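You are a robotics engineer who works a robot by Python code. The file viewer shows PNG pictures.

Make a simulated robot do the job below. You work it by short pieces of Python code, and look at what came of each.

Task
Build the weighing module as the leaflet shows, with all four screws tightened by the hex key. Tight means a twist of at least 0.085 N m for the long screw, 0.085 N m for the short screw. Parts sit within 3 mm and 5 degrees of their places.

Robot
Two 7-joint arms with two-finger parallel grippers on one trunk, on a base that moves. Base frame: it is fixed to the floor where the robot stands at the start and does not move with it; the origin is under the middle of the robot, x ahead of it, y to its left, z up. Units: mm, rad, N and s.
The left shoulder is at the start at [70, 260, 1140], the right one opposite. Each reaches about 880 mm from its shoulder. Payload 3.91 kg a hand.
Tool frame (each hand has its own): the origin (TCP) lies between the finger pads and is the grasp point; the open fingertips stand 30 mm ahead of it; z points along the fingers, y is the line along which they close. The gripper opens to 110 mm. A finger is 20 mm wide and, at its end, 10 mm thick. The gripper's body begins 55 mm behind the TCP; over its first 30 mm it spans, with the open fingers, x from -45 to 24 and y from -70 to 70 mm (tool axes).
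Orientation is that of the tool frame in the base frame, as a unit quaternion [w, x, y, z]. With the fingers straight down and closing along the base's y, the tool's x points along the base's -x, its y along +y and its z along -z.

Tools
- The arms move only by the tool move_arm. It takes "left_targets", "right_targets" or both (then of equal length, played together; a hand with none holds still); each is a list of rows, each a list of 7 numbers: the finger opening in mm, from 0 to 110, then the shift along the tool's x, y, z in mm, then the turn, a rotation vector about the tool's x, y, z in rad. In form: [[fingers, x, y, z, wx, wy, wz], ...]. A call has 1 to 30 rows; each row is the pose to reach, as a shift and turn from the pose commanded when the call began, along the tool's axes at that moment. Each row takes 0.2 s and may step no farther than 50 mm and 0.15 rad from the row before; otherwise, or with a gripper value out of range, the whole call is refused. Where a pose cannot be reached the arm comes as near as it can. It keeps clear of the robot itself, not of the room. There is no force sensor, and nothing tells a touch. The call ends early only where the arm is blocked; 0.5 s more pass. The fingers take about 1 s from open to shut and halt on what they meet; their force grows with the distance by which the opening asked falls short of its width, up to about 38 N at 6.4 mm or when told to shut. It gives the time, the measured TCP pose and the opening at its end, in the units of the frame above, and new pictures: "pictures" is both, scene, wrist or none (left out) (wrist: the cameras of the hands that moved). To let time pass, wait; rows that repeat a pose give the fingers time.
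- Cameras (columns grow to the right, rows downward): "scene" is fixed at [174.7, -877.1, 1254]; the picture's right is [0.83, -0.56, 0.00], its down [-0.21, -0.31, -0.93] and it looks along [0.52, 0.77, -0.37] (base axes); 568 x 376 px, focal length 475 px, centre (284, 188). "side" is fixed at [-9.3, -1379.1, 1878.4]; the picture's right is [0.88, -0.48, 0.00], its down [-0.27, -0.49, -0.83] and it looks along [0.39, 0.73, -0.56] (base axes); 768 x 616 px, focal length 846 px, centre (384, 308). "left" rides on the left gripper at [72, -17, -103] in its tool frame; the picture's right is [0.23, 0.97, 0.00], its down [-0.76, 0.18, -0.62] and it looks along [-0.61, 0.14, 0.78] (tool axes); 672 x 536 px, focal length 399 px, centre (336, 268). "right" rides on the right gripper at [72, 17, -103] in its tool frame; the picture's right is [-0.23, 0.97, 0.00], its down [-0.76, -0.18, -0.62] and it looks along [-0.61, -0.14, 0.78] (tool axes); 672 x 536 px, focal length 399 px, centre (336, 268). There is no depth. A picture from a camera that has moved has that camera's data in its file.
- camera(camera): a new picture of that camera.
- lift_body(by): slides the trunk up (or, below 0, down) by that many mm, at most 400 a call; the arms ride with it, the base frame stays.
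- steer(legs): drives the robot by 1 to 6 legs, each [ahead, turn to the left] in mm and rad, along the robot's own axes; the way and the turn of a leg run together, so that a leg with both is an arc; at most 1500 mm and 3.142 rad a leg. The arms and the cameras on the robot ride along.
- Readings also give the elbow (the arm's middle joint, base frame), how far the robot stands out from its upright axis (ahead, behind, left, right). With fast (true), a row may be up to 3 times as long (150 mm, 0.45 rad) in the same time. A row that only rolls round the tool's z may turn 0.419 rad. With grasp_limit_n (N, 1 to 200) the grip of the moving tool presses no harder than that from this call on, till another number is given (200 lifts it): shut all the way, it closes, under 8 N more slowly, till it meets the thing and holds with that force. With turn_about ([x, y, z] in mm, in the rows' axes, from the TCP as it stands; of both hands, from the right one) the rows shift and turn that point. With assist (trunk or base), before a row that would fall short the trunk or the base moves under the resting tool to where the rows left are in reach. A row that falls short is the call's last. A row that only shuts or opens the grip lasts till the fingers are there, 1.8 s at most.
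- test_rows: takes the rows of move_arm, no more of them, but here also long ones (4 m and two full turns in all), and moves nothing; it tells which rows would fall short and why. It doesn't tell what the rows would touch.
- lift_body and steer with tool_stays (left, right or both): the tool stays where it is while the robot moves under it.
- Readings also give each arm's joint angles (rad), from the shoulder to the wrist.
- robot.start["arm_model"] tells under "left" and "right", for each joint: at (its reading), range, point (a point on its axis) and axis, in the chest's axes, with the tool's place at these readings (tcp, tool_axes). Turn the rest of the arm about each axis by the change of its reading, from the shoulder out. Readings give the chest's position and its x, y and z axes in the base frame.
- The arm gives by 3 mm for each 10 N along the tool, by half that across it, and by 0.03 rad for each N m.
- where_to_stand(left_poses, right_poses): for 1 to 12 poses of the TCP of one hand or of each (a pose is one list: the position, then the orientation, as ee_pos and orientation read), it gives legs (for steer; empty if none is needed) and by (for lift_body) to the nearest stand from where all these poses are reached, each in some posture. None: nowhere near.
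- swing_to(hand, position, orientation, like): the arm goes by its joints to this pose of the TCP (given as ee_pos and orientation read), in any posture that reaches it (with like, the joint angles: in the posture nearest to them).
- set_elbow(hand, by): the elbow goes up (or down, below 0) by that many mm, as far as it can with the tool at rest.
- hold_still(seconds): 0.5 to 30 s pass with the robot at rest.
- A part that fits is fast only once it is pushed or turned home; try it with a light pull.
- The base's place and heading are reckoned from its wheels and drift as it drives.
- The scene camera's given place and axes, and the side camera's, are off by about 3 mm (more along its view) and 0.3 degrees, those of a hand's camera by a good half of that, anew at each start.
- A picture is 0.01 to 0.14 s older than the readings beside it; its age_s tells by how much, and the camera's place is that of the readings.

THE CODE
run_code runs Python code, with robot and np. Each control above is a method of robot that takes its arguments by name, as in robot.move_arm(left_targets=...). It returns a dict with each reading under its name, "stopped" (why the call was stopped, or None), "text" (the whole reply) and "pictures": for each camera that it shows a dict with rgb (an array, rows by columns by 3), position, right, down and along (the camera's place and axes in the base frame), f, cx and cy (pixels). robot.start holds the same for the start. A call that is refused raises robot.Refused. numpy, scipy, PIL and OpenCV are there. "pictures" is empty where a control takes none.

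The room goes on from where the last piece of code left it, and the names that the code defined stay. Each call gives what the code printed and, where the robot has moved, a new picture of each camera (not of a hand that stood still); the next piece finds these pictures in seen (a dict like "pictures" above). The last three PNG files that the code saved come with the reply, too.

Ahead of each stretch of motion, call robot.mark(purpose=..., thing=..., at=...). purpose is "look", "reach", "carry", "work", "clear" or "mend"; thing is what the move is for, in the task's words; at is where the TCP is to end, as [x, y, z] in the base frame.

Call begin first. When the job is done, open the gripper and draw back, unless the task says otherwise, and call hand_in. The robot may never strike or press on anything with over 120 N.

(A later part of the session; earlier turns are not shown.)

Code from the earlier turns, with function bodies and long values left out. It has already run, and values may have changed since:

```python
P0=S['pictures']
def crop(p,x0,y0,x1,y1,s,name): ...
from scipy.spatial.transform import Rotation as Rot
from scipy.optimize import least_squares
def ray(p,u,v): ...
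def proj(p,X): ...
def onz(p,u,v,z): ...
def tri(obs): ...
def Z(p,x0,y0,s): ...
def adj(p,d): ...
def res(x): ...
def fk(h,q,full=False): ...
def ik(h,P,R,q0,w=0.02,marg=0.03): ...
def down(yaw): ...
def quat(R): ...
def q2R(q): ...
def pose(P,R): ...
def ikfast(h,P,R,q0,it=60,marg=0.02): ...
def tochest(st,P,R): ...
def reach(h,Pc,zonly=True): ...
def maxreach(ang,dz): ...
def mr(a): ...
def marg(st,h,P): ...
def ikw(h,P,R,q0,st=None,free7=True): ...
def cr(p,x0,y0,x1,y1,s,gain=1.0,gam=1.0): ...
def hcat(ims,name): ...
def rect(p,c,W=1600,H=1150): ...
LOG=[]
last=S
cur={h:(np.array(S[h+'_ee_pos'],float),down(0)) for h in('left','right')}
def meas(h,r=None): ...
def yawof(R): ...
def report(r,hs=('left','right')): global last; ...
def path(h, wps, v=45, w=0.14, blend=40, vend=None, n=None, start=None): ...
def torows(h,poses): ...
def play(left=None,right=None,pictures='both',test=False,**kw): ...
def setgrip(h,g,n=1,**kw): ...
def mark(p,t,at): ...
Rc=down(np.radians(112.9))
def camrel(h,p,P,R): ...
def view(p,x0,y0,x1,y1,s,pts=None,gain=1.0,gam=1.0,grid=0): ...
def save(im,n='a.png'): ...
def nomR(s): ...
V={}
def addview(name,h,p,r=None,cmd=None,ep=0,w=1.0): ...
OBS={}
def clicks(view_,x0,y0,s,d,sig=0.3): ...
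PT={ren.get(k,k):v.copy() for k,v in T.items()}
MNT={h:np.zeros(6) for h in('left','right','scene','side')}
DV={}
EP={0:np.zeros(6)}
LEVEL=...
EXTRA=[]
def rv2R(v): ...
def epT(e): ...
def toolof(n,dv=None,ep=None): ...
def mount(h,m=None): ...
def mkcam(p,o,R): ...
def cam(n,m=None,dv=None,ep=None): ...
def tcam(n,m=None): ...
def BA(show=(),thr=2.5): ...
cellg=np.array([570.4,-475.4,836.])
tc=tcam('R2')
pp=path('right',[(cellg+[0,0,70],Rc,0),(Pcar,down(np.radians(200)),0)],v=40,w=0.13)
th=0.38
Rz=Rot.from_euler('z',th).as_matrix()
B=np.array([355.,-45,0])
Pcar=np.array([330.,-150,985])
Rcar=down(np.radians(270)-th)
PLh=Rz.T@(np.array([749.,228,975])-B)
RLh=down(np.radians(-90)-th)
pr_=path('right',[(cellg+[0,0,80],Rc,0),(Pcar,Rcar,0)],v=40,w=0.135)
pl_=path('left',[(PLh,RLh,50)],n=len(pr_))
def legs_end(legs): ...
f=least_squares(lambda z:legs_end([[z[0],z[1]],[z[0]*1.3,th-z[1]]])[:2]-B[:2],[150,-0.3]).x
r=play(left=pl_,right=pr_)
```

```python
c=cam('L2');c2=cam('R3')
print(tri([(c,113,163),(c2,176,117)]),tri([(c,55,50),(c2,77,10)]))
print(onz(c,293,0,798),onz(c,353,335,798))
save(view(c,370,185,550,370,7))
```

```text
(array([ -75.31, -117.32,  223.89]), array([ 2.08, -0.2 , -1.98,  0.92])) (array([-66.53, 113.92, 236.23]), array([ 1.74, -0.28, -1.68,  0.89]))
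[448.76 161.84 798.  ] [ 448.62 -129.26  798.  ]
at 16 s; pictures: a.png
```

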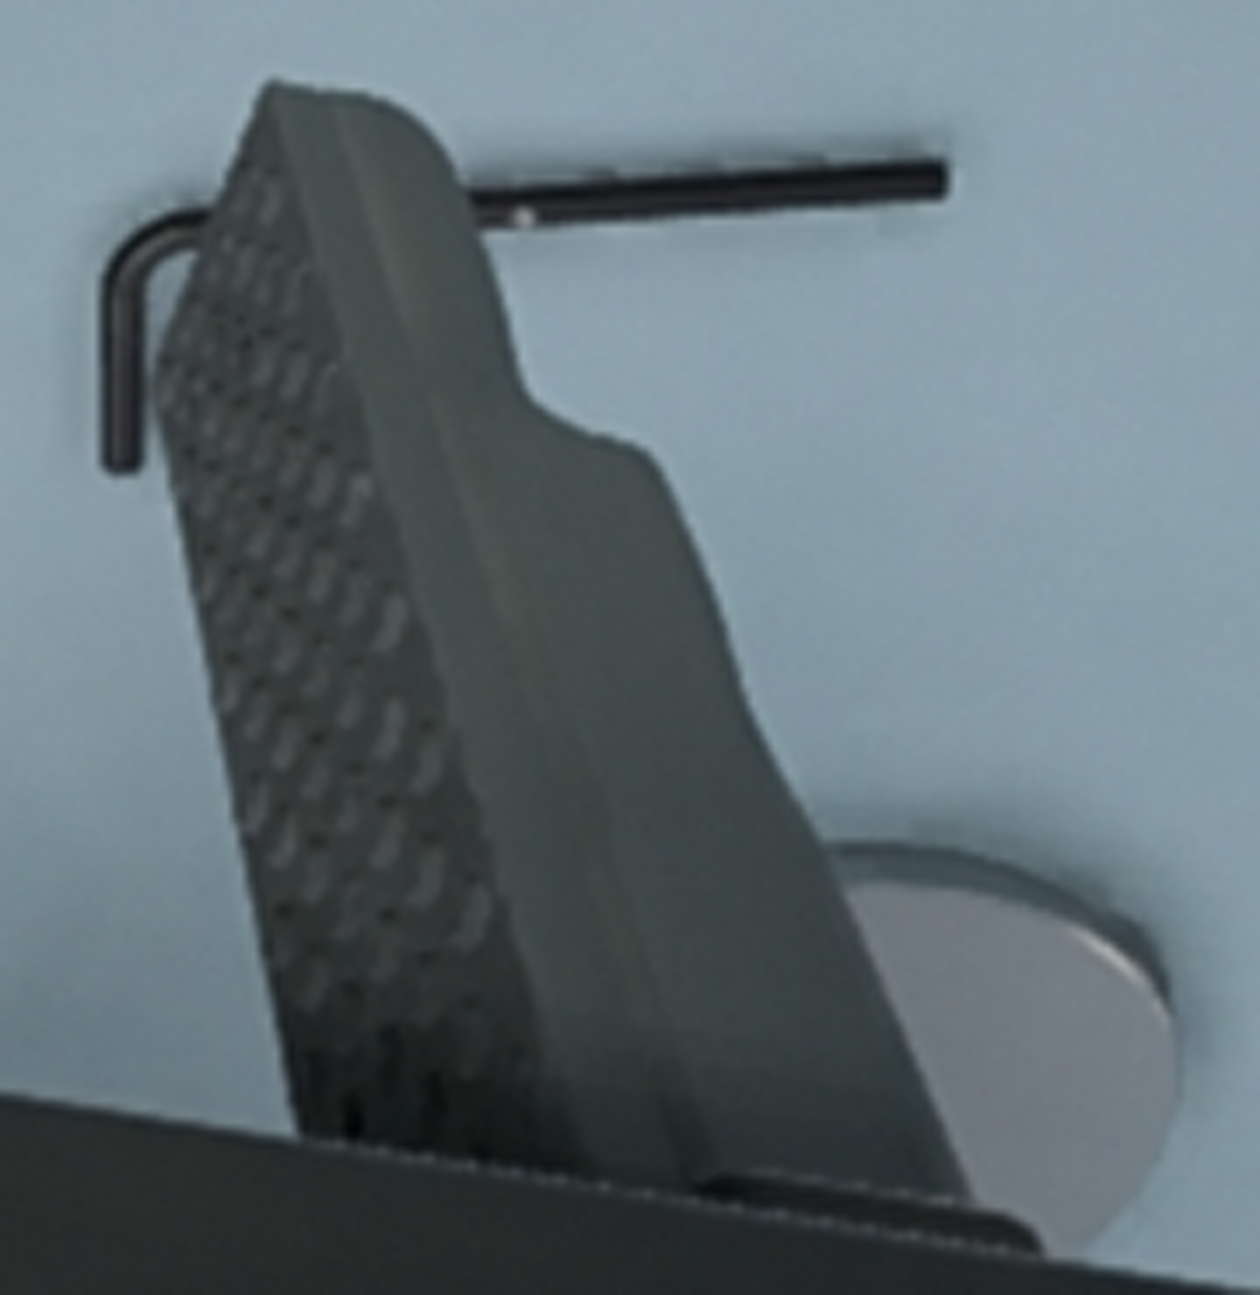

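```python
clicks('L2',370,185,7,{'keytip':(945,177),'keyshort':(121,466)},0.5)
clicks('sc',160,140,7,{'keyshort':(135,652)},0.6);clicks('sd',270,230,6,{'keyshort':(116,728)},0.6)
BA(('key',))
mark('carry','load cell',Rz@Pcar+B)
b0=last['robot x, y, heading']
r=robot.steer(legs=[[float(f[0]),float(f[1])],[float(f[0]*1.3),float(th-f[1])]])
b1=r['robot x, y, heading']
def ride(b0,b1):
    Rr=Rot.from_euler('z',b1[2]-b0[2]).as_matrix()
    for h in cur: cur[h]=(Rr@(cur[h][0]-[b0[0],b0[1],0])+[b1[0],b1[1],0],Rr@cur[h][1])
ride(b0,b1);report(r);print(r['text'])
```

```text
chi2 99.16871215693659 n 380 par 180
left [-1.27  1.06  0.67  2.5   0.39 -2.55] +- [0.8  0.95 1.34 2.02 2.14 1.76]
right [ 0.53 -1.74 -0.79 -1.8  -0.58 -1.78] +- [0.72 0.69 1.21 1.59 1.77 1.62]
keyshort [492.66 -26.7  800.47] +- [0.66 0.9  1.47]
keytip [587.44   0.81 801.  ] +- [0.49 0.66 1.35]
t 20.0 stopped None chest [364.1, -48.7, 1324.6] [363.7, -53.7, 0.374]
  left [761.3 221.2 975.5] err [2.06 4.63 0.5 ] rot(mrad) [-1.41  1.42  0.17] w 50.0 q [1.78, 0.155, -2.231, 1.861, -0.915, 0.031, 1.271] elbow [669.7, 385.4, 1384.8]
  right [724.2 -68.1 984.7] err [-2.26  5.13 -0.3 ] rot(mrad) [-2.83  0.    0.17] w 29.2 q [1.658, 0.264, -2.051, 2.393, -1.189, -0.267, -0.709] elbow [895.9, -196.2, 1339.4]
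time: 20.0
left_ee_pos: [761.3, 221.2, 975.5]
left_orientation: [0.0, 0.708, 0.706, -0.001]
left_gripper_width: 50.0
left_joint angles: [1.78, 0.155, -2.231, 1.861, -0.915, 0.031, 1.271]
left_elbow: [669.7, 385.4, 1384.8]
right_ee_pos: [724.2, -68.1, 984.7]
right_orientation: [0.001, 0.708, 0.706, -0.001]
right_gripper_width: 29.2
right_joint angles: [1.658, 0.264, -2.051, 2.393, -1.189, -0.267, -0.709]
right_elbow: [895.9, -196.2, 1339.4]
trunk travel left (down, up): [-834.0, 106.0]
robot x, y, heading: [363.7, -53.7, 0.374]
stands out: [529.0, 284.0, 366.0, 413.0]
chest position: [364.1, -48.7, 1324.6]
chest axes: [[0.9315, 0.3637, -0.0009], [-0.3637, 0.9315, -0.0004], [0.0007, 0.0007, 1.0]]
at 20 s; pictures: scene, right, left, side
```

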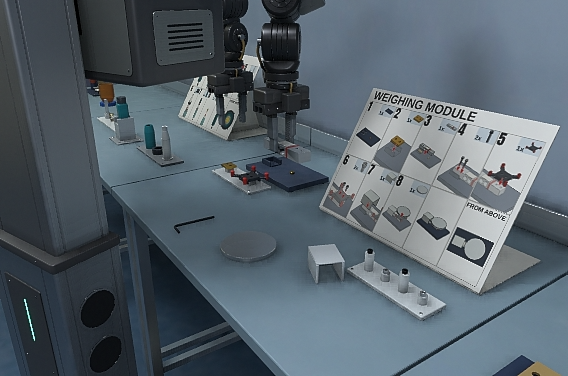

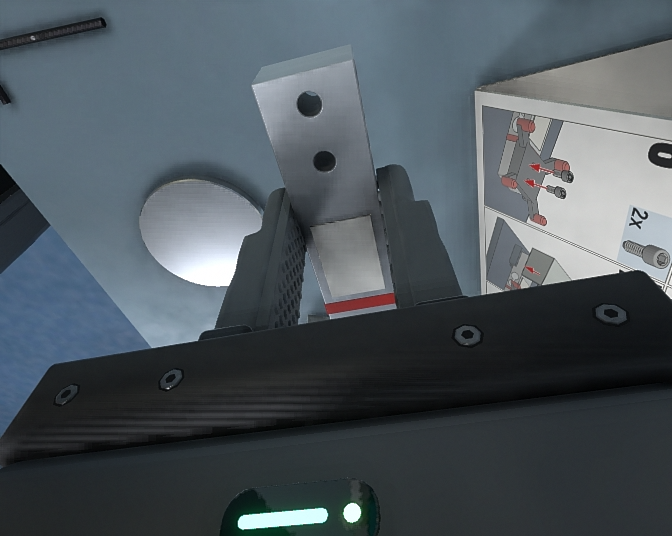

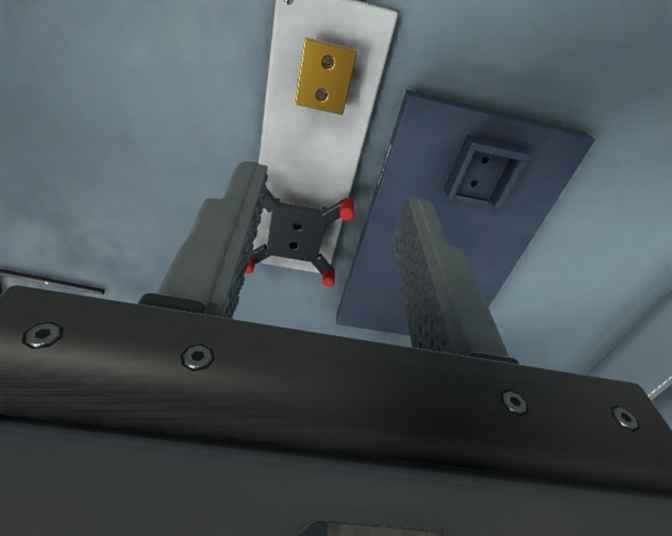

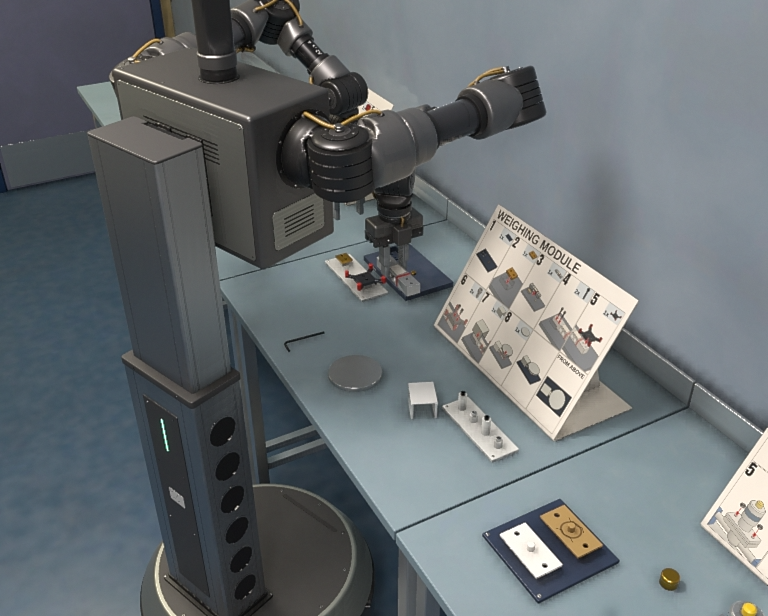

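```python
rprev=LOG[-2]
def chestT(r):
    A=np.array(r['chest axes'],float).T;u,_,vt=np.linalg.svd(A);return u@vt,np.array(r['chest position'],float)
A0,c0=chestT(rprev);A1,c1=chestT(last)
print(rprev['chest axes'])
for h,(P,R) in(('left',(PLh,RLh)),('right',(Pcar,Rcar))):
    cur[h]=(A1@A0.T@(P-c0)+c1,A1@A0.T@R)
report(last)
EP[1]=np.zeros(6)
addview('L3','left',seen['left'],last,cur['left'],ep=1);addview('R4','right',seen['right'],last,cur['right'],ep=1)
print(V['L3']['all'],V['R4']['all'])
def pp_(c,pre): 
    ks=[k for k in PT if k.startswith(pre)];return proj(c,np.array([PT[k] for k in ks]))
c=cam('L3')
save(view(c,235,20,385,300,5,pp_(c,('sp',)),gain=1.3),'a.png')
save(view(c,325,80,605,340,5,pp_(c,('base','stop')),gain=1.8),'b.png')
hcat([view(c,0,260,120,300,6,pp_(c,('key',))),view(cam('R4'),0,0,120,120,6,pp_(cam('R4'),('key',)))],'c.png')
```

```text
[[1.0, 0.0, -0.0005], [0.0, 1.0, 0.0003], [0.0005, -0.0003, 1.0]]
t 20.0 stopped None chest [364.1, -48.7, 1324.6] [363.7, -53.7, 0.374]
  left [761.3 221.2 975.5] err [ 2.95 -0.01  0.46] rot(mrad) [-0.61  1.3   4.93] w 50.0 q [1.78, 0.155, -2.231, 1.861, -0.915, 0.031, 1.271] elbow [669.7, 385.4, 1384.8]
  right [724.2 -68.1 984.7] err [ 0.    0.32 -0.57] rot(mrad) [-2.03 -0.11  4.93] w 29.2 q [1.658, 0.264, -2.051, 2.393, -1.189, -0.267, -0.709] elbow [895.9, -196.2, 1339.4]
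[array([760.83, 220.2 , 975.6 ]), array([761.3, 221.2, 975.5]), array([758.35, 221.21, 975.04])] [array([725.16, -66.99, 985.33]), array([724.2, -68.1, 984.7]), array([724.2 , -68.42, 985.27])]
at 20 s; pictures: a.png, b.png, c.png
```

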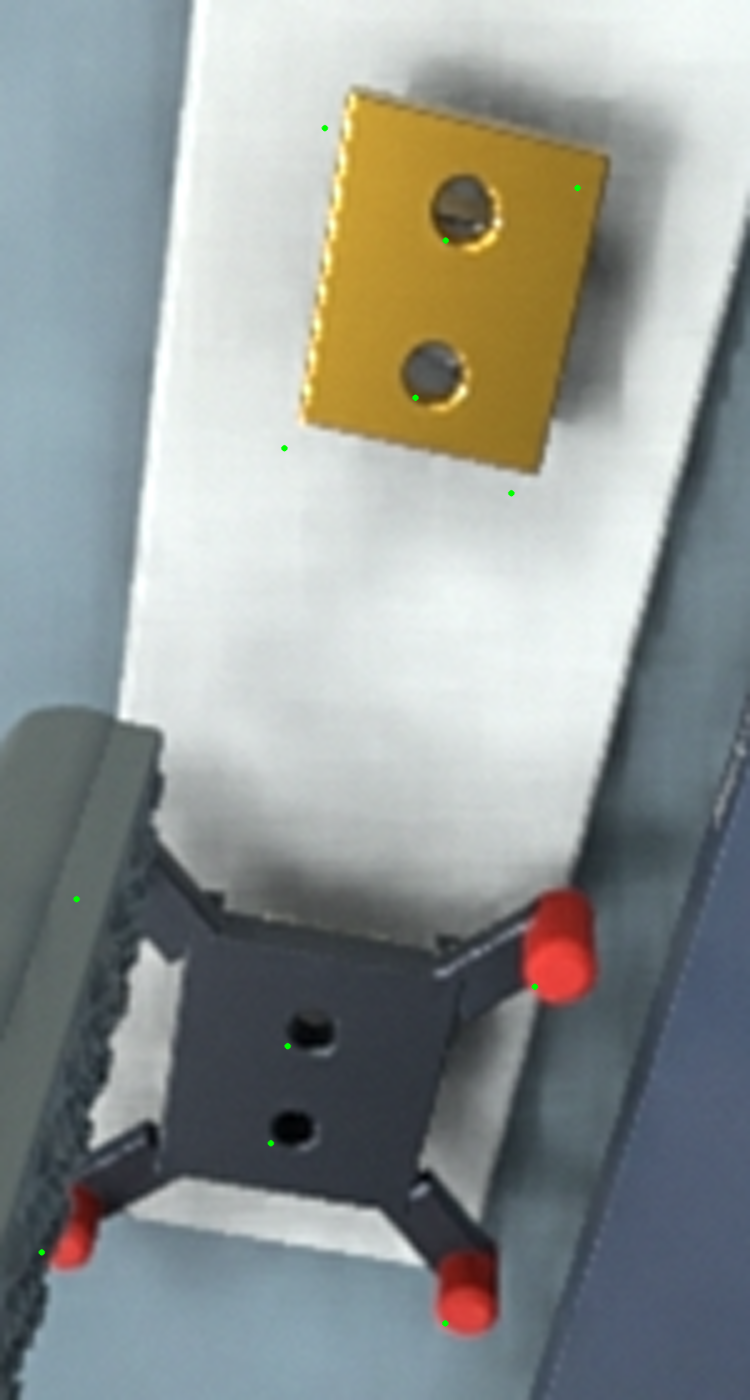

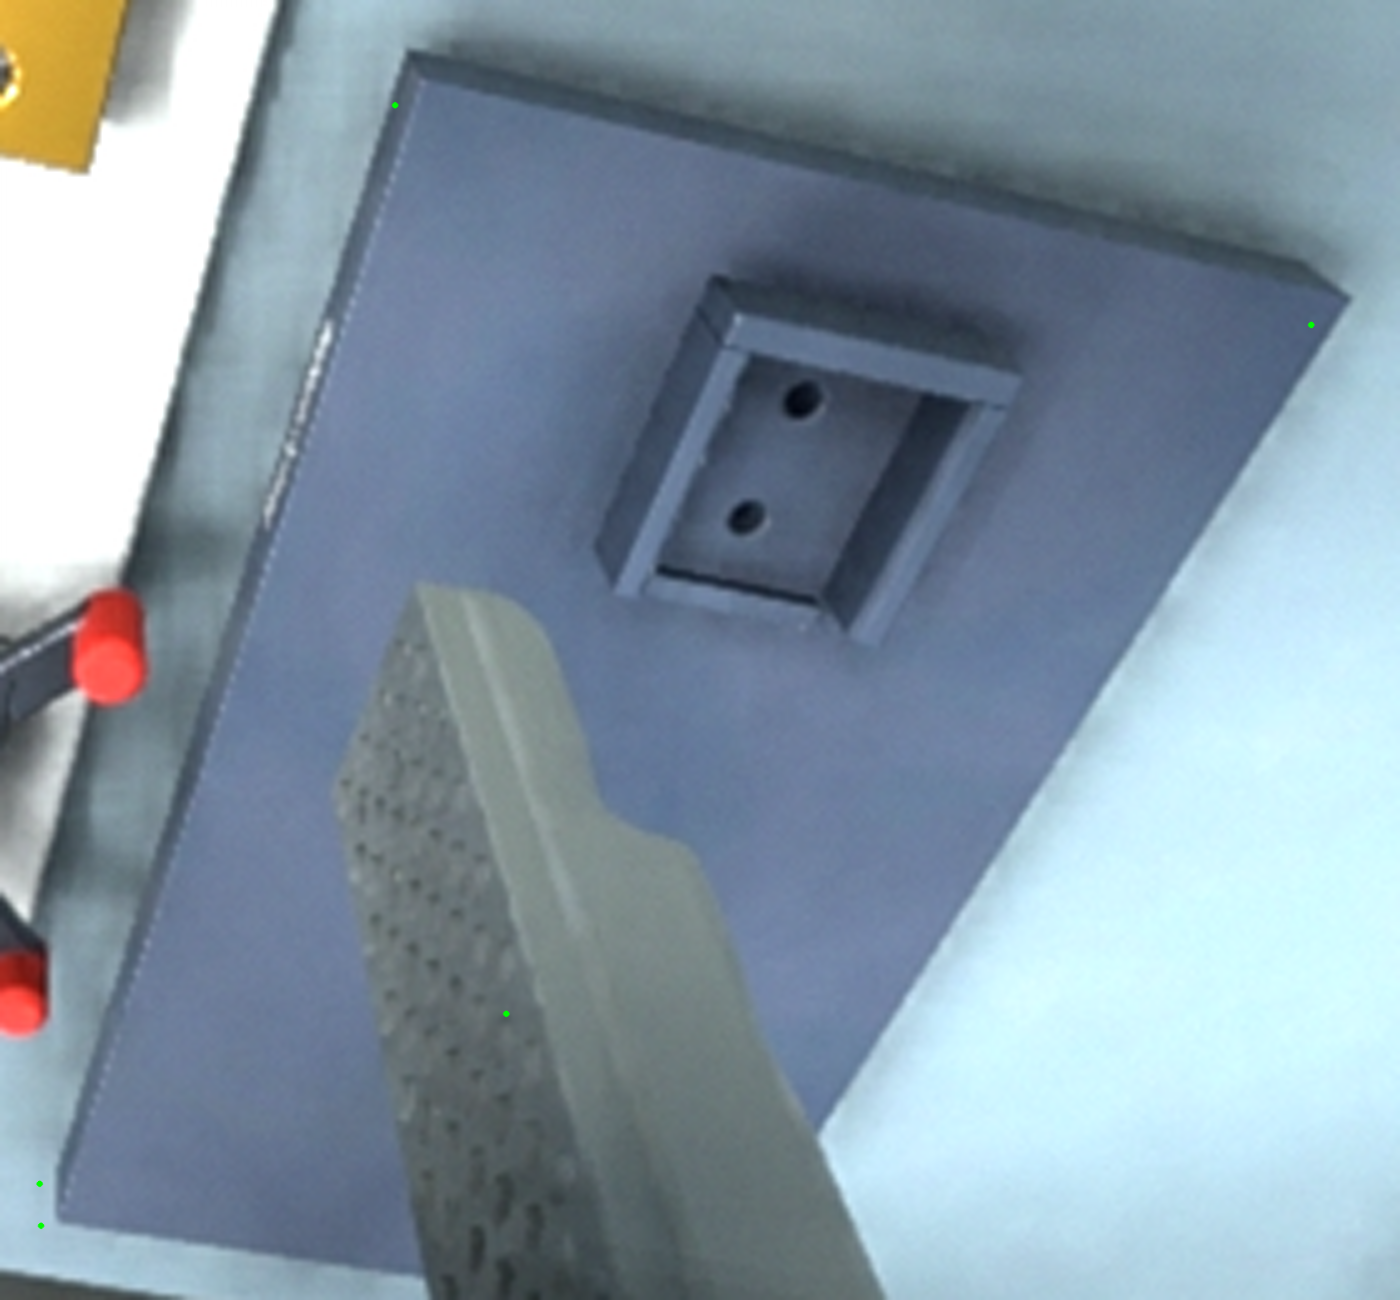

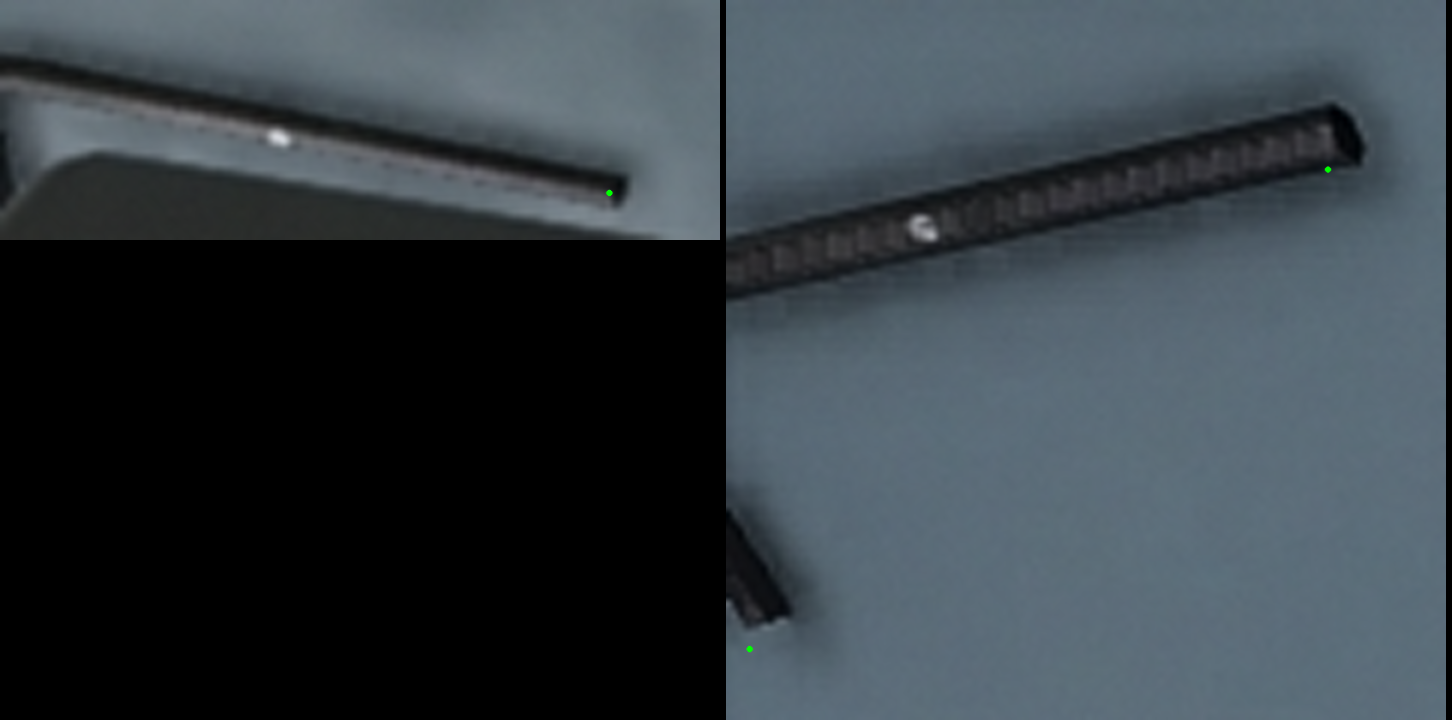

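```python
for h,n in(('left','L3'),('right','R4')):
    a=V[n]['all'];P=0.42*a[0]+0.42*a[1]+0.16*a[2]
    cur[h]=(P,Rot.from_euler('z',0.0038).as_matrix()@cur[h][1])
    addview(n,h,V[n]['p'],last,cur[h],ep=1)
clicks('L3',235,20,5,{'spacer h2':(464,211),'spacer h1':(434,374),'spacer c4':(349,92),'spacer c3':(611,158),'spacer c2':(539,475),'spacer c1':(301,423),'sph2':(311,1031),'sph1':(293,1129),'sp3':(559,972),'sp4':(466,1309)},0.35)
clicks('L3',325,80,5,{'base c2':(419,79),'base c3':(1351,298),'base c1':(62,1221),'pk BNo':(733,313),'pk BFo':(1022,375),'pk FNo':(615,594),'pk FFo':(877,646),'pk FNi':(637,597),'pk FFi':(850,638),'pk BNi':(747,352),'pk BFi':(975,403),'pk h2':(803,400),'pk h1':(746,518),'pk BNlow':(713,277),'pk FNlow':(595,545)},0.4)
clicks('L0',190,180,5,{'pk FNo':(703,682),'pk BNo':(868,702),'pk FNlow':(706,643),'pk BNlow':(864,662)},0.5)
clicks('L1',225,115,6,{'pk FNo':(640,690),'pk BNo':(792,712),'pk FNlow':(644,662),'pk BNlow':(789,687),'pk h1':(657,722),'pk h2':(723,735)},0.5)
clicks('L3',0,260,6,{'keytip':(622,191),'keymark':(280,137)},0.4)
clicks('R4',-121,0,6,{'keytip':(1345,134),'keymark':(923,227),'keyshort':(768,615)},0.6)
clicks('L2',370,185,7,{'keymark':(524,216)},0.3)
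c=cam('L3')
for (n,k),o in OBS.items():
    if k not in PT and n=='L3': PT[k]=onz(c,o[0],o[1],{'keymark':803}.get(k,816 if 'low' in k or ' h' in k else 829))
LEVEL+= [([k for k in PT if k.startswith('pk') and k[-1] in 'oi'],0.15),(['pk h1','pk h2','pk BNlow','pk FNlow','base c1','base c2'],0.3)]
BA(('pk','spacer','base','key','stop','sp'))
```

```text
chi2 147.37746999642746 n 494 par 237
left [-1.44  1.16  1.18  2.77  0.74 -1.62] +- [0.68 0.77 1.25 1.69 1.67 1.49]
right [ 0.42 -1.59 -1.09 -1.56 -0.82 -2.27] +- [0.64 0.65 1.15 1.58 1.69 1.41]
ep 1 [-4.3  -3.26 -0.63 -0.13 -0.06 -5.86]
base c1 [803.74  21.52 815.45] +- [0.62 0.65 1.36]
base c1low [803.47  21.28 803.89] +- [0.67 0.66 1.39]
base c2 [802.32 229.69 815.45] +- [0.64 0.73 1.37]
base c3 [932.09 230.55 815.45] +- [0.86 0.89 1.4 ]
base c4 [932.06  21.72 815.41] +- [0.97 0.9  1.4 ]
keymark [540.16   3.94 803.27] +- [0.46 0.58 1.33]
keyshort [492.99 -26.05 800.38] +- [0.56 0.65 1.35]
keytip [587.34   1.12 801.15] +- [0.42 0.51 1.29]
pk BFi [882.38 210.87 830.19] +- [0.85 0.85 1.48]
pk BFo [886.38 215.65 830.19] +- [0.86 0.85 1.48]
pk BNi [850.6  210.74 830.19] +- [0.77 0.81 1.48]
pk BNlow [848.08 214.78 815.56] +- [0.72 0.78 1.4 ]
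pk BNo [846.64 215.08 830.18] +- [0.75 0.79 1.48]
pk FFi [882.55 175.32 830.19] +- [0.85 0.86 1.48]
pk FFo [886.85 174.98 830.19] +- [0.86 0.87 1.48]
pk FNi [850.81 174.82 830.19] +- [0.77 0.83 1.48]
pk FNlow [848.16 174.77 815.74] +- [0.72 0.77 1.4 ]
pk FNo [847.87 174.46 830.19] +- [0.75 0.78 1.47]
pk h1 [867.35 183.33 815.54] +- [0.75 0.81 1.4 ]
pk h2 [867.36 201.53 815.57] +- [0.75 0.81 1.4 ]
sp1 [717.99  88.44 837.72] +- [0.54 0.57 1.32]
sp2 [717.49 151.13 837.75] +- [0.55 0.6  1.33]
sp3 [781.02 151.59 837.72] +- [0.59 0.65 1.32]
sp4 [781.43  88.53 837.65] +- [0.58 0.62 1.32]
spacer c1 [734.74 212.39 826.6 ] +- [0.57 0.65 1.36]
spacer c2 [763.74 212.97 826.53] +- [0.61 0.68 1.37]
spacer c3 [763.67 248.23 826.32] +- [0.63 0.71 1.37]
spacer c4 [734.21 248.02 826.29] +- [0.6  0.69 1.37]
spacer h1 [749.22 221.53 826.65] +- [0.59 0.67 1.36]
spacer h2 [749.11 239.41 826.74] +- [0.61 0.69 1.37]
sph1 [749.63 110.91 829.  ] +- [0.55 0.6  1.32]
sph2 [749.46 128.83 828.99] +- [0.55 0.61 1.33]
stop [867.2   96.22 821.89] +- [0.82 0.75 1.45]
at 20 s; pictures: none, as the robot has not moved
```

```python
def tips(n,s=10,W=22,H=34):
    tc=tcam(n);w=V[n]['g']/2;ims=[];o=[]
    for sg in(-1,1):
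        X=np.array([[10,sg*w,30],[-10,sg*w,30]]);uv=proj(tc,X);m=uv.mean(0).astype(int)
        ims.append(view(tc,m[0]-W,m[1]-H,m[0]+W,m[1]+H,s,uv,gain=1.5,grid=10));o.append((m[0]-W,m[1]-H))
    print(n,o);return ims
hcat(tips('L0',9)+tips('L3',9),'a.png');hcat(tips('R0',9)+tips('R2',9),'b.png')
```

```text
L0 [(np.int64(159), np.int64(133)), (np.int64(449), np.int64(194))]
L3 [(np.int64(244), np.int64(151)), (np.int64(376), np.int64(179))]
R0 [(np.int64(183), np.int64(192)), (np.int64(468), np.int64(134))]
R2 [(np.int64(261), np.int64(177)), (np.int64(378), np.int64(152))]
at 20 s; pictures: a.png, b.png
```

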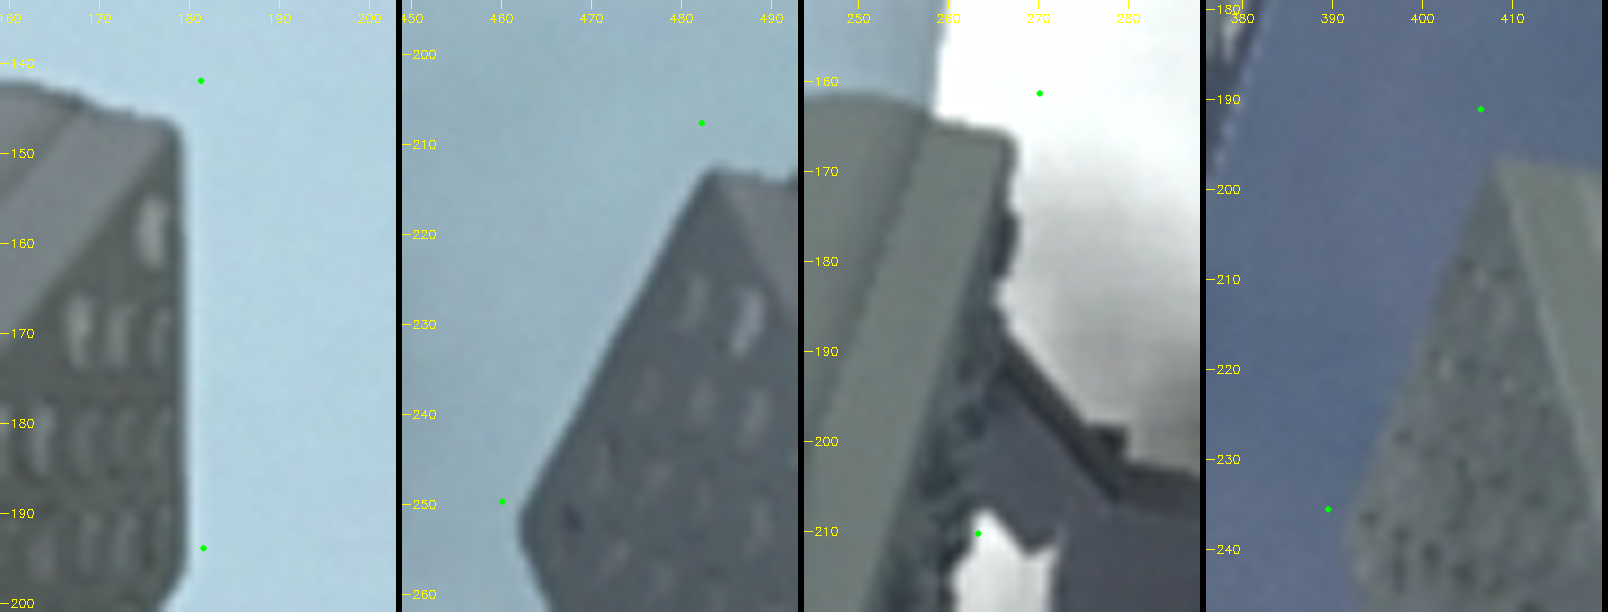

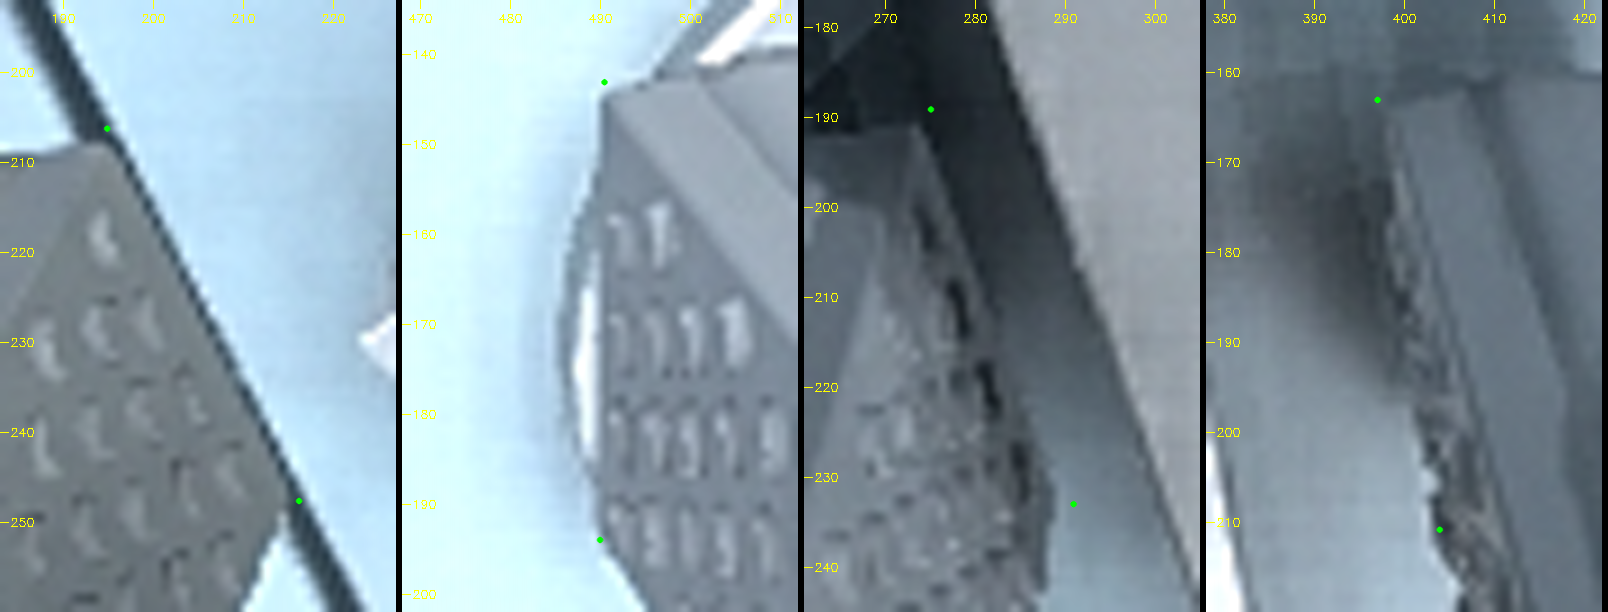

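```python
import inspect
XP=['tipshape'];PT['tipshape']=np.array([9.6,0.6,30.])
TIPS=[('left',110,[(1,-1,179.2,147.0),(-1,-1,179.5,196),(1,1,483.3,212),(-1,1,461.3,251.5)]),('left',50,[(1,-1,267.5,166),(1,1,408,196),(-1,1,391,238)]),
('right',110,[(1,-1,194.3,207.5),(-1,-1,215,249),(1,1,490.3,144),(-1,1,490,193.5)]),('right',45.8,[(1,-1,273.3,190.8),(-1,-1,288.7,233.5),(1,1,397.8,163.8)])]
def tipres(g,M):
    a,b,c=g('tipshape');r=[(a-9.8)/0.5,(b-0.5)/0.5,(c-29.9)/0.25]
    for h,w,l in TIPS:
        t,Rm=mount(h,M[h]);tc=mkcam(P0[h],t,Rm)
        for sx,sy,u,v in l: r+=list((proj(tc,[sx*a,sy*(w/2+b),c])-[u,v])/(0.4 if sx>0 else np.array([0.4,0.8])))
    return np.array(r)
EXTRA.append(tipres)
def BA(show=(),thr=2.5):
    obs=[(n,k,o) for (n,k),o in OBS.items()]
    pts=sorted({k for _,k,_ in obs}|set(XP));vs=sorted({n for n,_,_ in obs if 'P' in V[n]});eps=[e for e in EP if e!=0]
    blocks=[('m',h,MNT[h]) for h in MNT]+[('v',n,DV.get(n,np.zeros(6))) for n in vs]+[('e',e,EP[e]) for e in eps]+[('p',k,PT[k]) for k in pts]
    ix={};i=0
    for a,b,c in blocks: ix[a,b]=slice(i,i+len(c));i+=len(c)
    x0=np.concatenate([c for _,_,c in blocks]).astype(float)
    byv={}
    for n,k,o in obs: byv.setdefault(n,[]).append((k,o))
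    def f(x,det=False):
        r=[];g=lambda k:x[ix['p',k]]
        for n,l in byv.items():
            v=V[n];m=x[ix['m',v['h']]]
            c=cam(n,m) if 'P' not in v else cam(n,m,x[ix['v',n]],x[ix['e',v['ep']]] if v['ep'] else EP[0])
            o=np.array([a[1] for a in l]);X=np.array([g(a[0]) for a in l])
            e=(proj(c,X)-o[:,:2])/o[:,2:]
            r.append(e.ravel())
            if det:
                for a,ee in zip(l,e):
                    if np.abs(ee).max()>thr: print('  big',n,a[0],ee*a[1][2])
        for h in MNT:
            s=1 if h in('scene','side') else 0.55
            r.append(x[ix['m',h]]/(s*np.array([3,3,5 if s==1 else 3,5.2,5.2,5.2])))
        for n in vs: r.append(x[ix['v',n]]/np.array([.45,.45,.45,1.5,1.5,1.5])*V[n]['w'])
        for e in eps: r.append(x[ix['e',e]]/np.array([15,15,0.7,1,1,25]))
        for ks,s in LEVEL:
            z=np.array([g(k)[2] for k in ks if('p',k) in ix])
            if len(z)>1: r.append((z-z.mean())/s)
        for fn in EXTRA: r.append(np.atleast_1d(fn(g,{h:x[ix['m',h]] for h in MNT})))
        r.append(np.concatenate([(g(k)-PT[k])/300 for k in pts]))
        return np.concatenate(r)
    x=x0
    for it in range(5):
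        r0=f(x);J=np.array([(f(x+1e-3*np.eye(1,len(x),i)[0])-r0)/1e-3 for i in range(len(x))]).T
        w=1/np.sqrt(np.maximum(1,np.abs(r0)/2)) if it>0 else np.ones(len(r0))
        H=(J*w[:,None]).T@(J*w[:,None]);dx=np.linalg.solve(H,-(J.T@(r0*w*w)));x=x+dx
        if np.abs(dx).max()<0.05 and it>0:break
    r0=f(x,True);sg=np.sqrt(np.diag(np.linalg.inv(H)))
    print('chi2',round(r0@r0),'n',len(r0)-3*len(pts),'par',len(x))
    for a,b,_ in blocks: {'m':MNT,'v':DV,'e':EP,'p':PT}[a][b]=x[ix[a,b]].copy()
    for h in('left','right'): print(h,MNT[h],'+-',sg[ix['m',h]])
    for e in eps: print('ep',e,EP[e])
    for k in pts:
        if k.startswith(tuple(show)): print(k,PT[k],'+-',sg[ix['p',k]])
BA(('pk','spacer','base','keym','tips','cell h4','cell c1'))
print(tipres(lambda k:PT[k],MNT));print(DV)
```

```text
chi2 168 n 525 par 240
left [-0.12  0.98  2.31 -0.03  0.46 -0.39] +- [0.28 0.23 0.39 1.36 1.31 1.03]
right [ 0.82 -1.15 -1.95 -1.03 -1.56 -1.2 ] +- [0.28 0.25 0.41 1.47 1.41 1.07]
ep 1 [-4.19 -3.77 -0.44  0.11 -0.24 -6.25]
base c1 [803.68  21.57 815.31] +- [0.58 0.58 0.77]
base c1low [803.51  21.36 803.62] +- [0.65 0.59 0.83]
base c2 [802.49 229.79 815.31] +- [0.62 0.63 0.79]
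base c3 [932.25 230.43 815.33] +- [0.83 0.76 0.84]
base c4 [932.15  21.65 815.27] +- [0.93 0.81 0.83]
cell c1 [ 524.15 -404.64  820.31] +- [0.34 0.42 0.7 ]
cell c1 low [ 524.86 -404.69  798.02] +- [0.45 0.47 0.86]
cell h4 [ 586.2  -513.87  820.61] +- [0.33 0.35 0.72]
keymark [540.11   4.42 802.95] +- [0.44 0.52 0.76]
pk BFi [882.45 210.88 830.1 ] +- [0.82 0.73 0.97]
pk BFo [886.45 215.65 830.1 ] +- [0.83 0.73 0.97]
pk BNi [850.68 210.82 830.1 ] +- [0.75 0.7  0.97]
pk BNlow [848.22 214.82 815.45] +- [0.7  0.67 0.84]
pk BNo [846.75 215.15 830.09] +- [0.73 0.67 0.96]
pk FFi [882.61 175.34 830.1 ] +- [0.83 0.76 0.97]
pk FFo [886.91 174.98 830.1 ] +- [0.84 0.76 0.97]
pk FNi [850.86 174.91 830.1 ] +- [0.75 0.73 0.97]
pk FNlow [848.27 174.81 815.63] +- [0.69 0.66 0.83]
pk FNo [847.95 174.54 830.11] +- [0.73 0.68 0.96]
pk h1 [867.46 183.33 815.42] +- [0.73 0.7  0.84]
pk h2 [867.49 201.53 815.44] +- [0.73 0.7  0.84]
spacer c1 [734.96 212.57 826.13] +- [0.55 0.56 0.76]
spacer c2 [763.96 213.12 826.1 ] +- [0.59 0.58 0.77]
spacer c3 [763.93 248.38 825.89] +- [0.6  0.61 0.77]
spacer c4 [734.48 248.21 825.83] +- [0.57 0.59 0.77]
spacer h1 [749.43 221.7  826.22] +- [0.57 0.58 0.76]
spacer h2 [749.36 239.59 826.29] +- [0.58 0.59 0.77]
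tipshape [ 9.7   0.57 29.91] +- [0.07 0.1  0.24]
[-0.19  0.14  0.03 -0.36 -0.8   0.28  1.01 -0.41  0.08  0.64  1.3   1.11 -0.54 -1.17 -0.54  0.02  0.74 -0.44  0.59 -0.49 -1.78  0.25  0.39  0.05 -0.35 -0.2
 -0.1   0.04 -0.65  0.64  0.43]
{'L0': array([ 0.5 ,  0.21,  0.4 , -0.41, -0.72,  1.33]), 'L1': array([-0.14, -0.15,  0.01, -0.88,  0.21, -0.1 ]), 'R0': array([-0.18, -0.26,  0.31, -1.27, -0.35, -0.29]), 'R1': array([ 0.06,  0.49, -0.38, -0.05,  0.49,  1.45]), 'R2': array([-0.3 , -0.15, -0.21,  0.04,  0.09, -0.14]), 'L2': array([ 0.06, -0.14,  0.01, -0.22, -0.16, -0.09]), 'L3': array([-0.09, -0.09, -0.21,  0.63, -0.58, -0.3 ]), 'R4': array([0.08, 0.09, 0.03, 0.17, 0.01, 0.03])}
at 20 s; pictures: none, as the robot has not moved
```

```python
EPN=1
def w2r(P,R):
    Re,te=epT(EP[EPN]);return Re.T@(np.array(P,float)-te),Re.T@R
def r2w(P,R):
    Re,te=epT(EP[EPN]);return Re@P+te,Re@R
def G(P,R,g): a=w2r(P,R);return (a[0],a[1],g)
def dn(deg): return down(np.radians(deg))
def snap(n,h,r=None,cmd=True,w=1.0):
    r=r or last
    p=r['pictures'][h] if h in r.get('pictures',{}) else robot.camera(camera=h)['pictures'][h]
    addview(n,h,p,r,cur[h] if cmd else None,ep=EPN,w=w);print(n,'cam-cur',V[n]['all'][0]-cur[h][0],'meas-cur',V[n]['all'][1]-cur[h][0]);return cam(n)
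Ps=np.array([749.4,230.6,853.2]);Rs=dn(-89.7)
mark('reach','spacer',w2r(Ps,Rs)[0])
r=play(left=path('left',[G(Ps+[0,0,35],Rs,44),G(Ps,Rs,44)],v=35))
c=snap('L4','left')
save(view(c,230,110,450,300,6,pp_(c,('spacer',)),gain=1.2),'a.png')
```

```text
t 21.5 stopped None chest [364.3, -50.1, 1324.9] [363.7, -53.7, 0.374]
  left [751.9 235.5 854.9] err [-0.23  1.11  1.29] rot(mrad) [ 0.11 -0.24 -3.  ] w 43.9 q [1.456, 0.194, -2.196, 1.639, -0.932, -0.154, 1.066] elbow [663.3, 397.4, 1263.5]
L4 cam-cur [ 1.34 -1.32  1.21] meas-cur [-0.23  1.11  1.29]
at 21 s; pictures: scene, left, side, a.png
```

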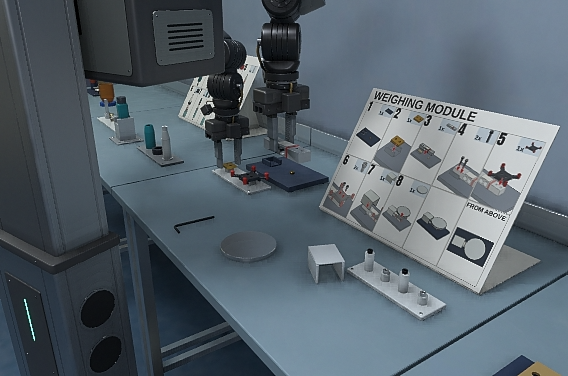

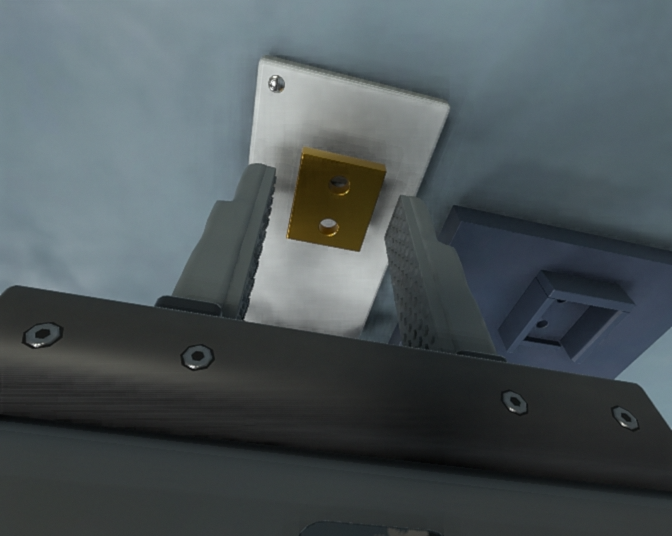

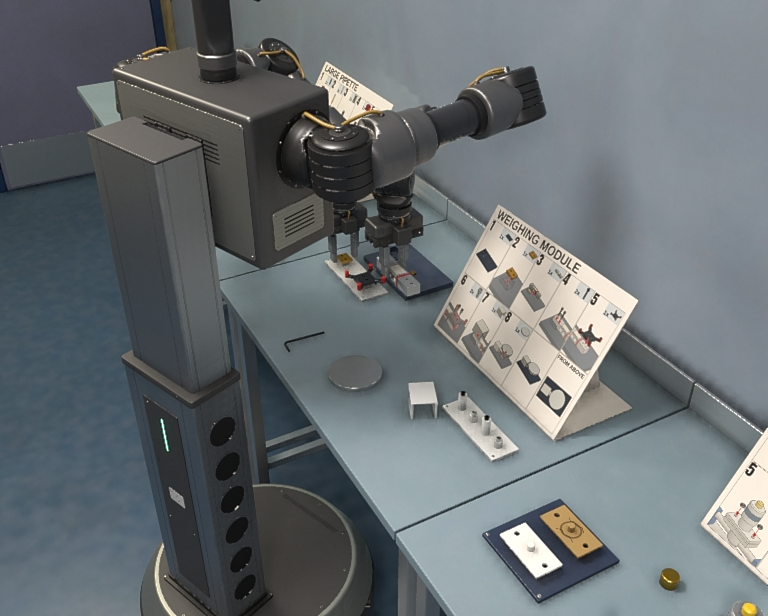

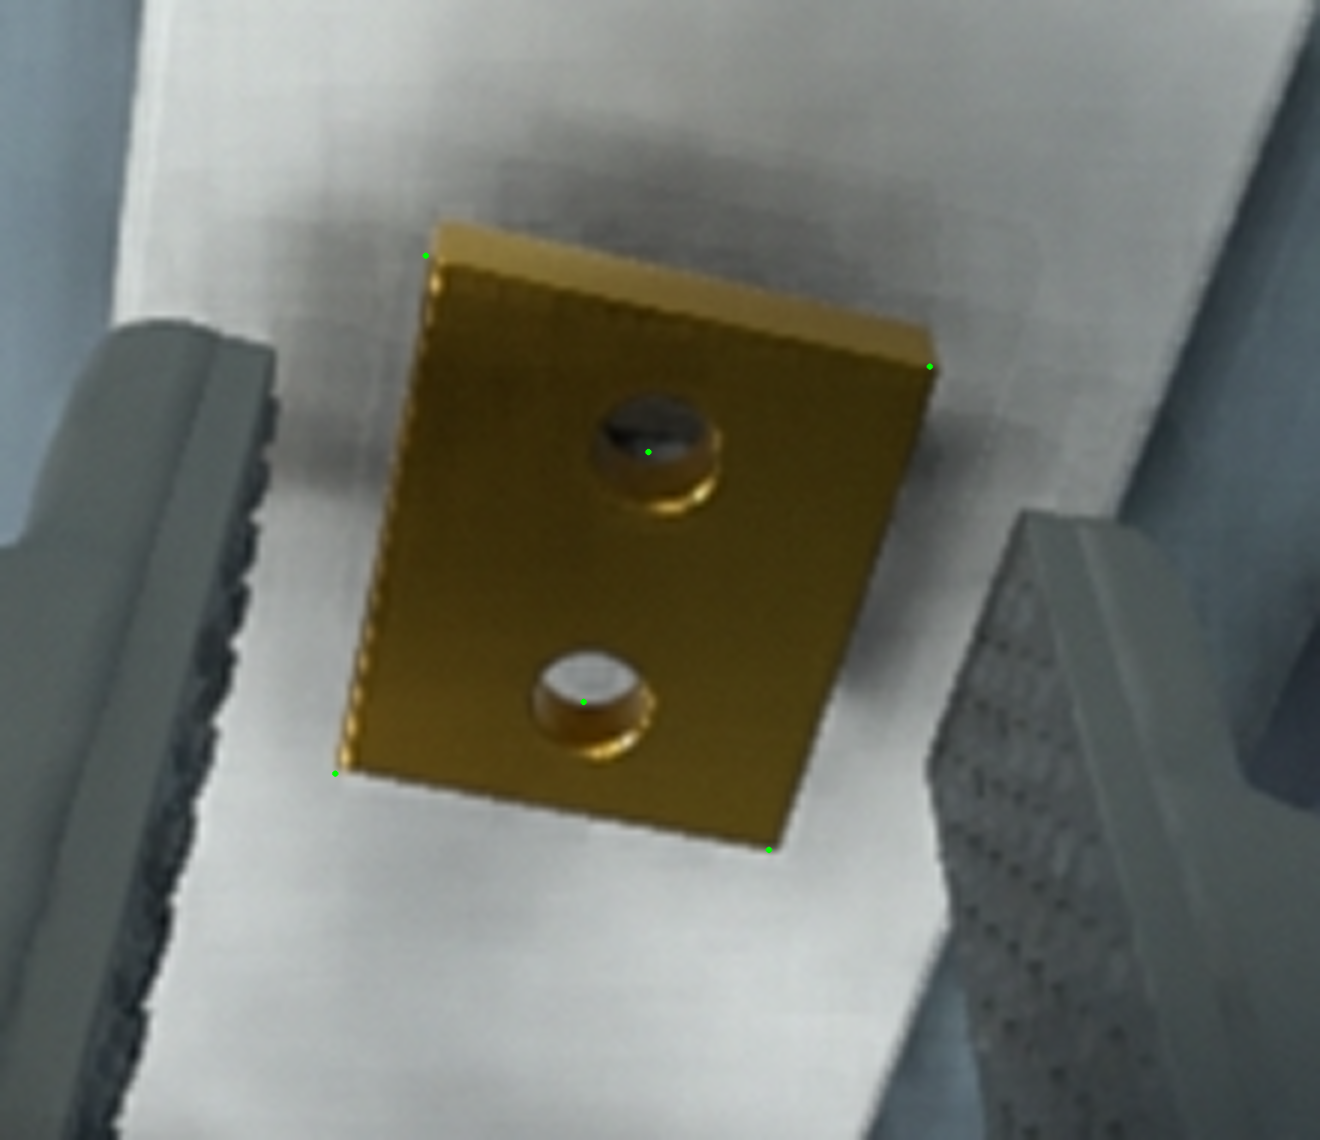

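```python
clicks('L4',230,110,6,{'spacer c4':(430,260),'spacer c3':(937,371),'spacer c2':(776,852),'spacer c1':(338,768),'spacer h2':(655,454),'spacer h1':(592,706)},0.4)
clicks('L4',230,110,6,{'spacer c4low':(440,219),'spacer c3low':(930,328)},0.4)
PT['spacer c4low']=PT['spacer c4']-[0,0,6];PT['spacer c3low']=PT['spacer c3']-[0,0,6]
def vert(a,b,s=0.1): EXTRA.append(lambda g,M:(g(a)-g(b))[:2]/s)
vert('spacer c4low','spacer c4');vert('spacer c3low','spacer c3');vert('pk BNlow','pk BNo',0.2);vert('pk FNlow','pk FNo',0.2)
save(view(c,485,255,645,375,9,pp_(c,('pk',)),gain=2.5),'a.png')
```

```text
at 21 s; pictures: a.png
```

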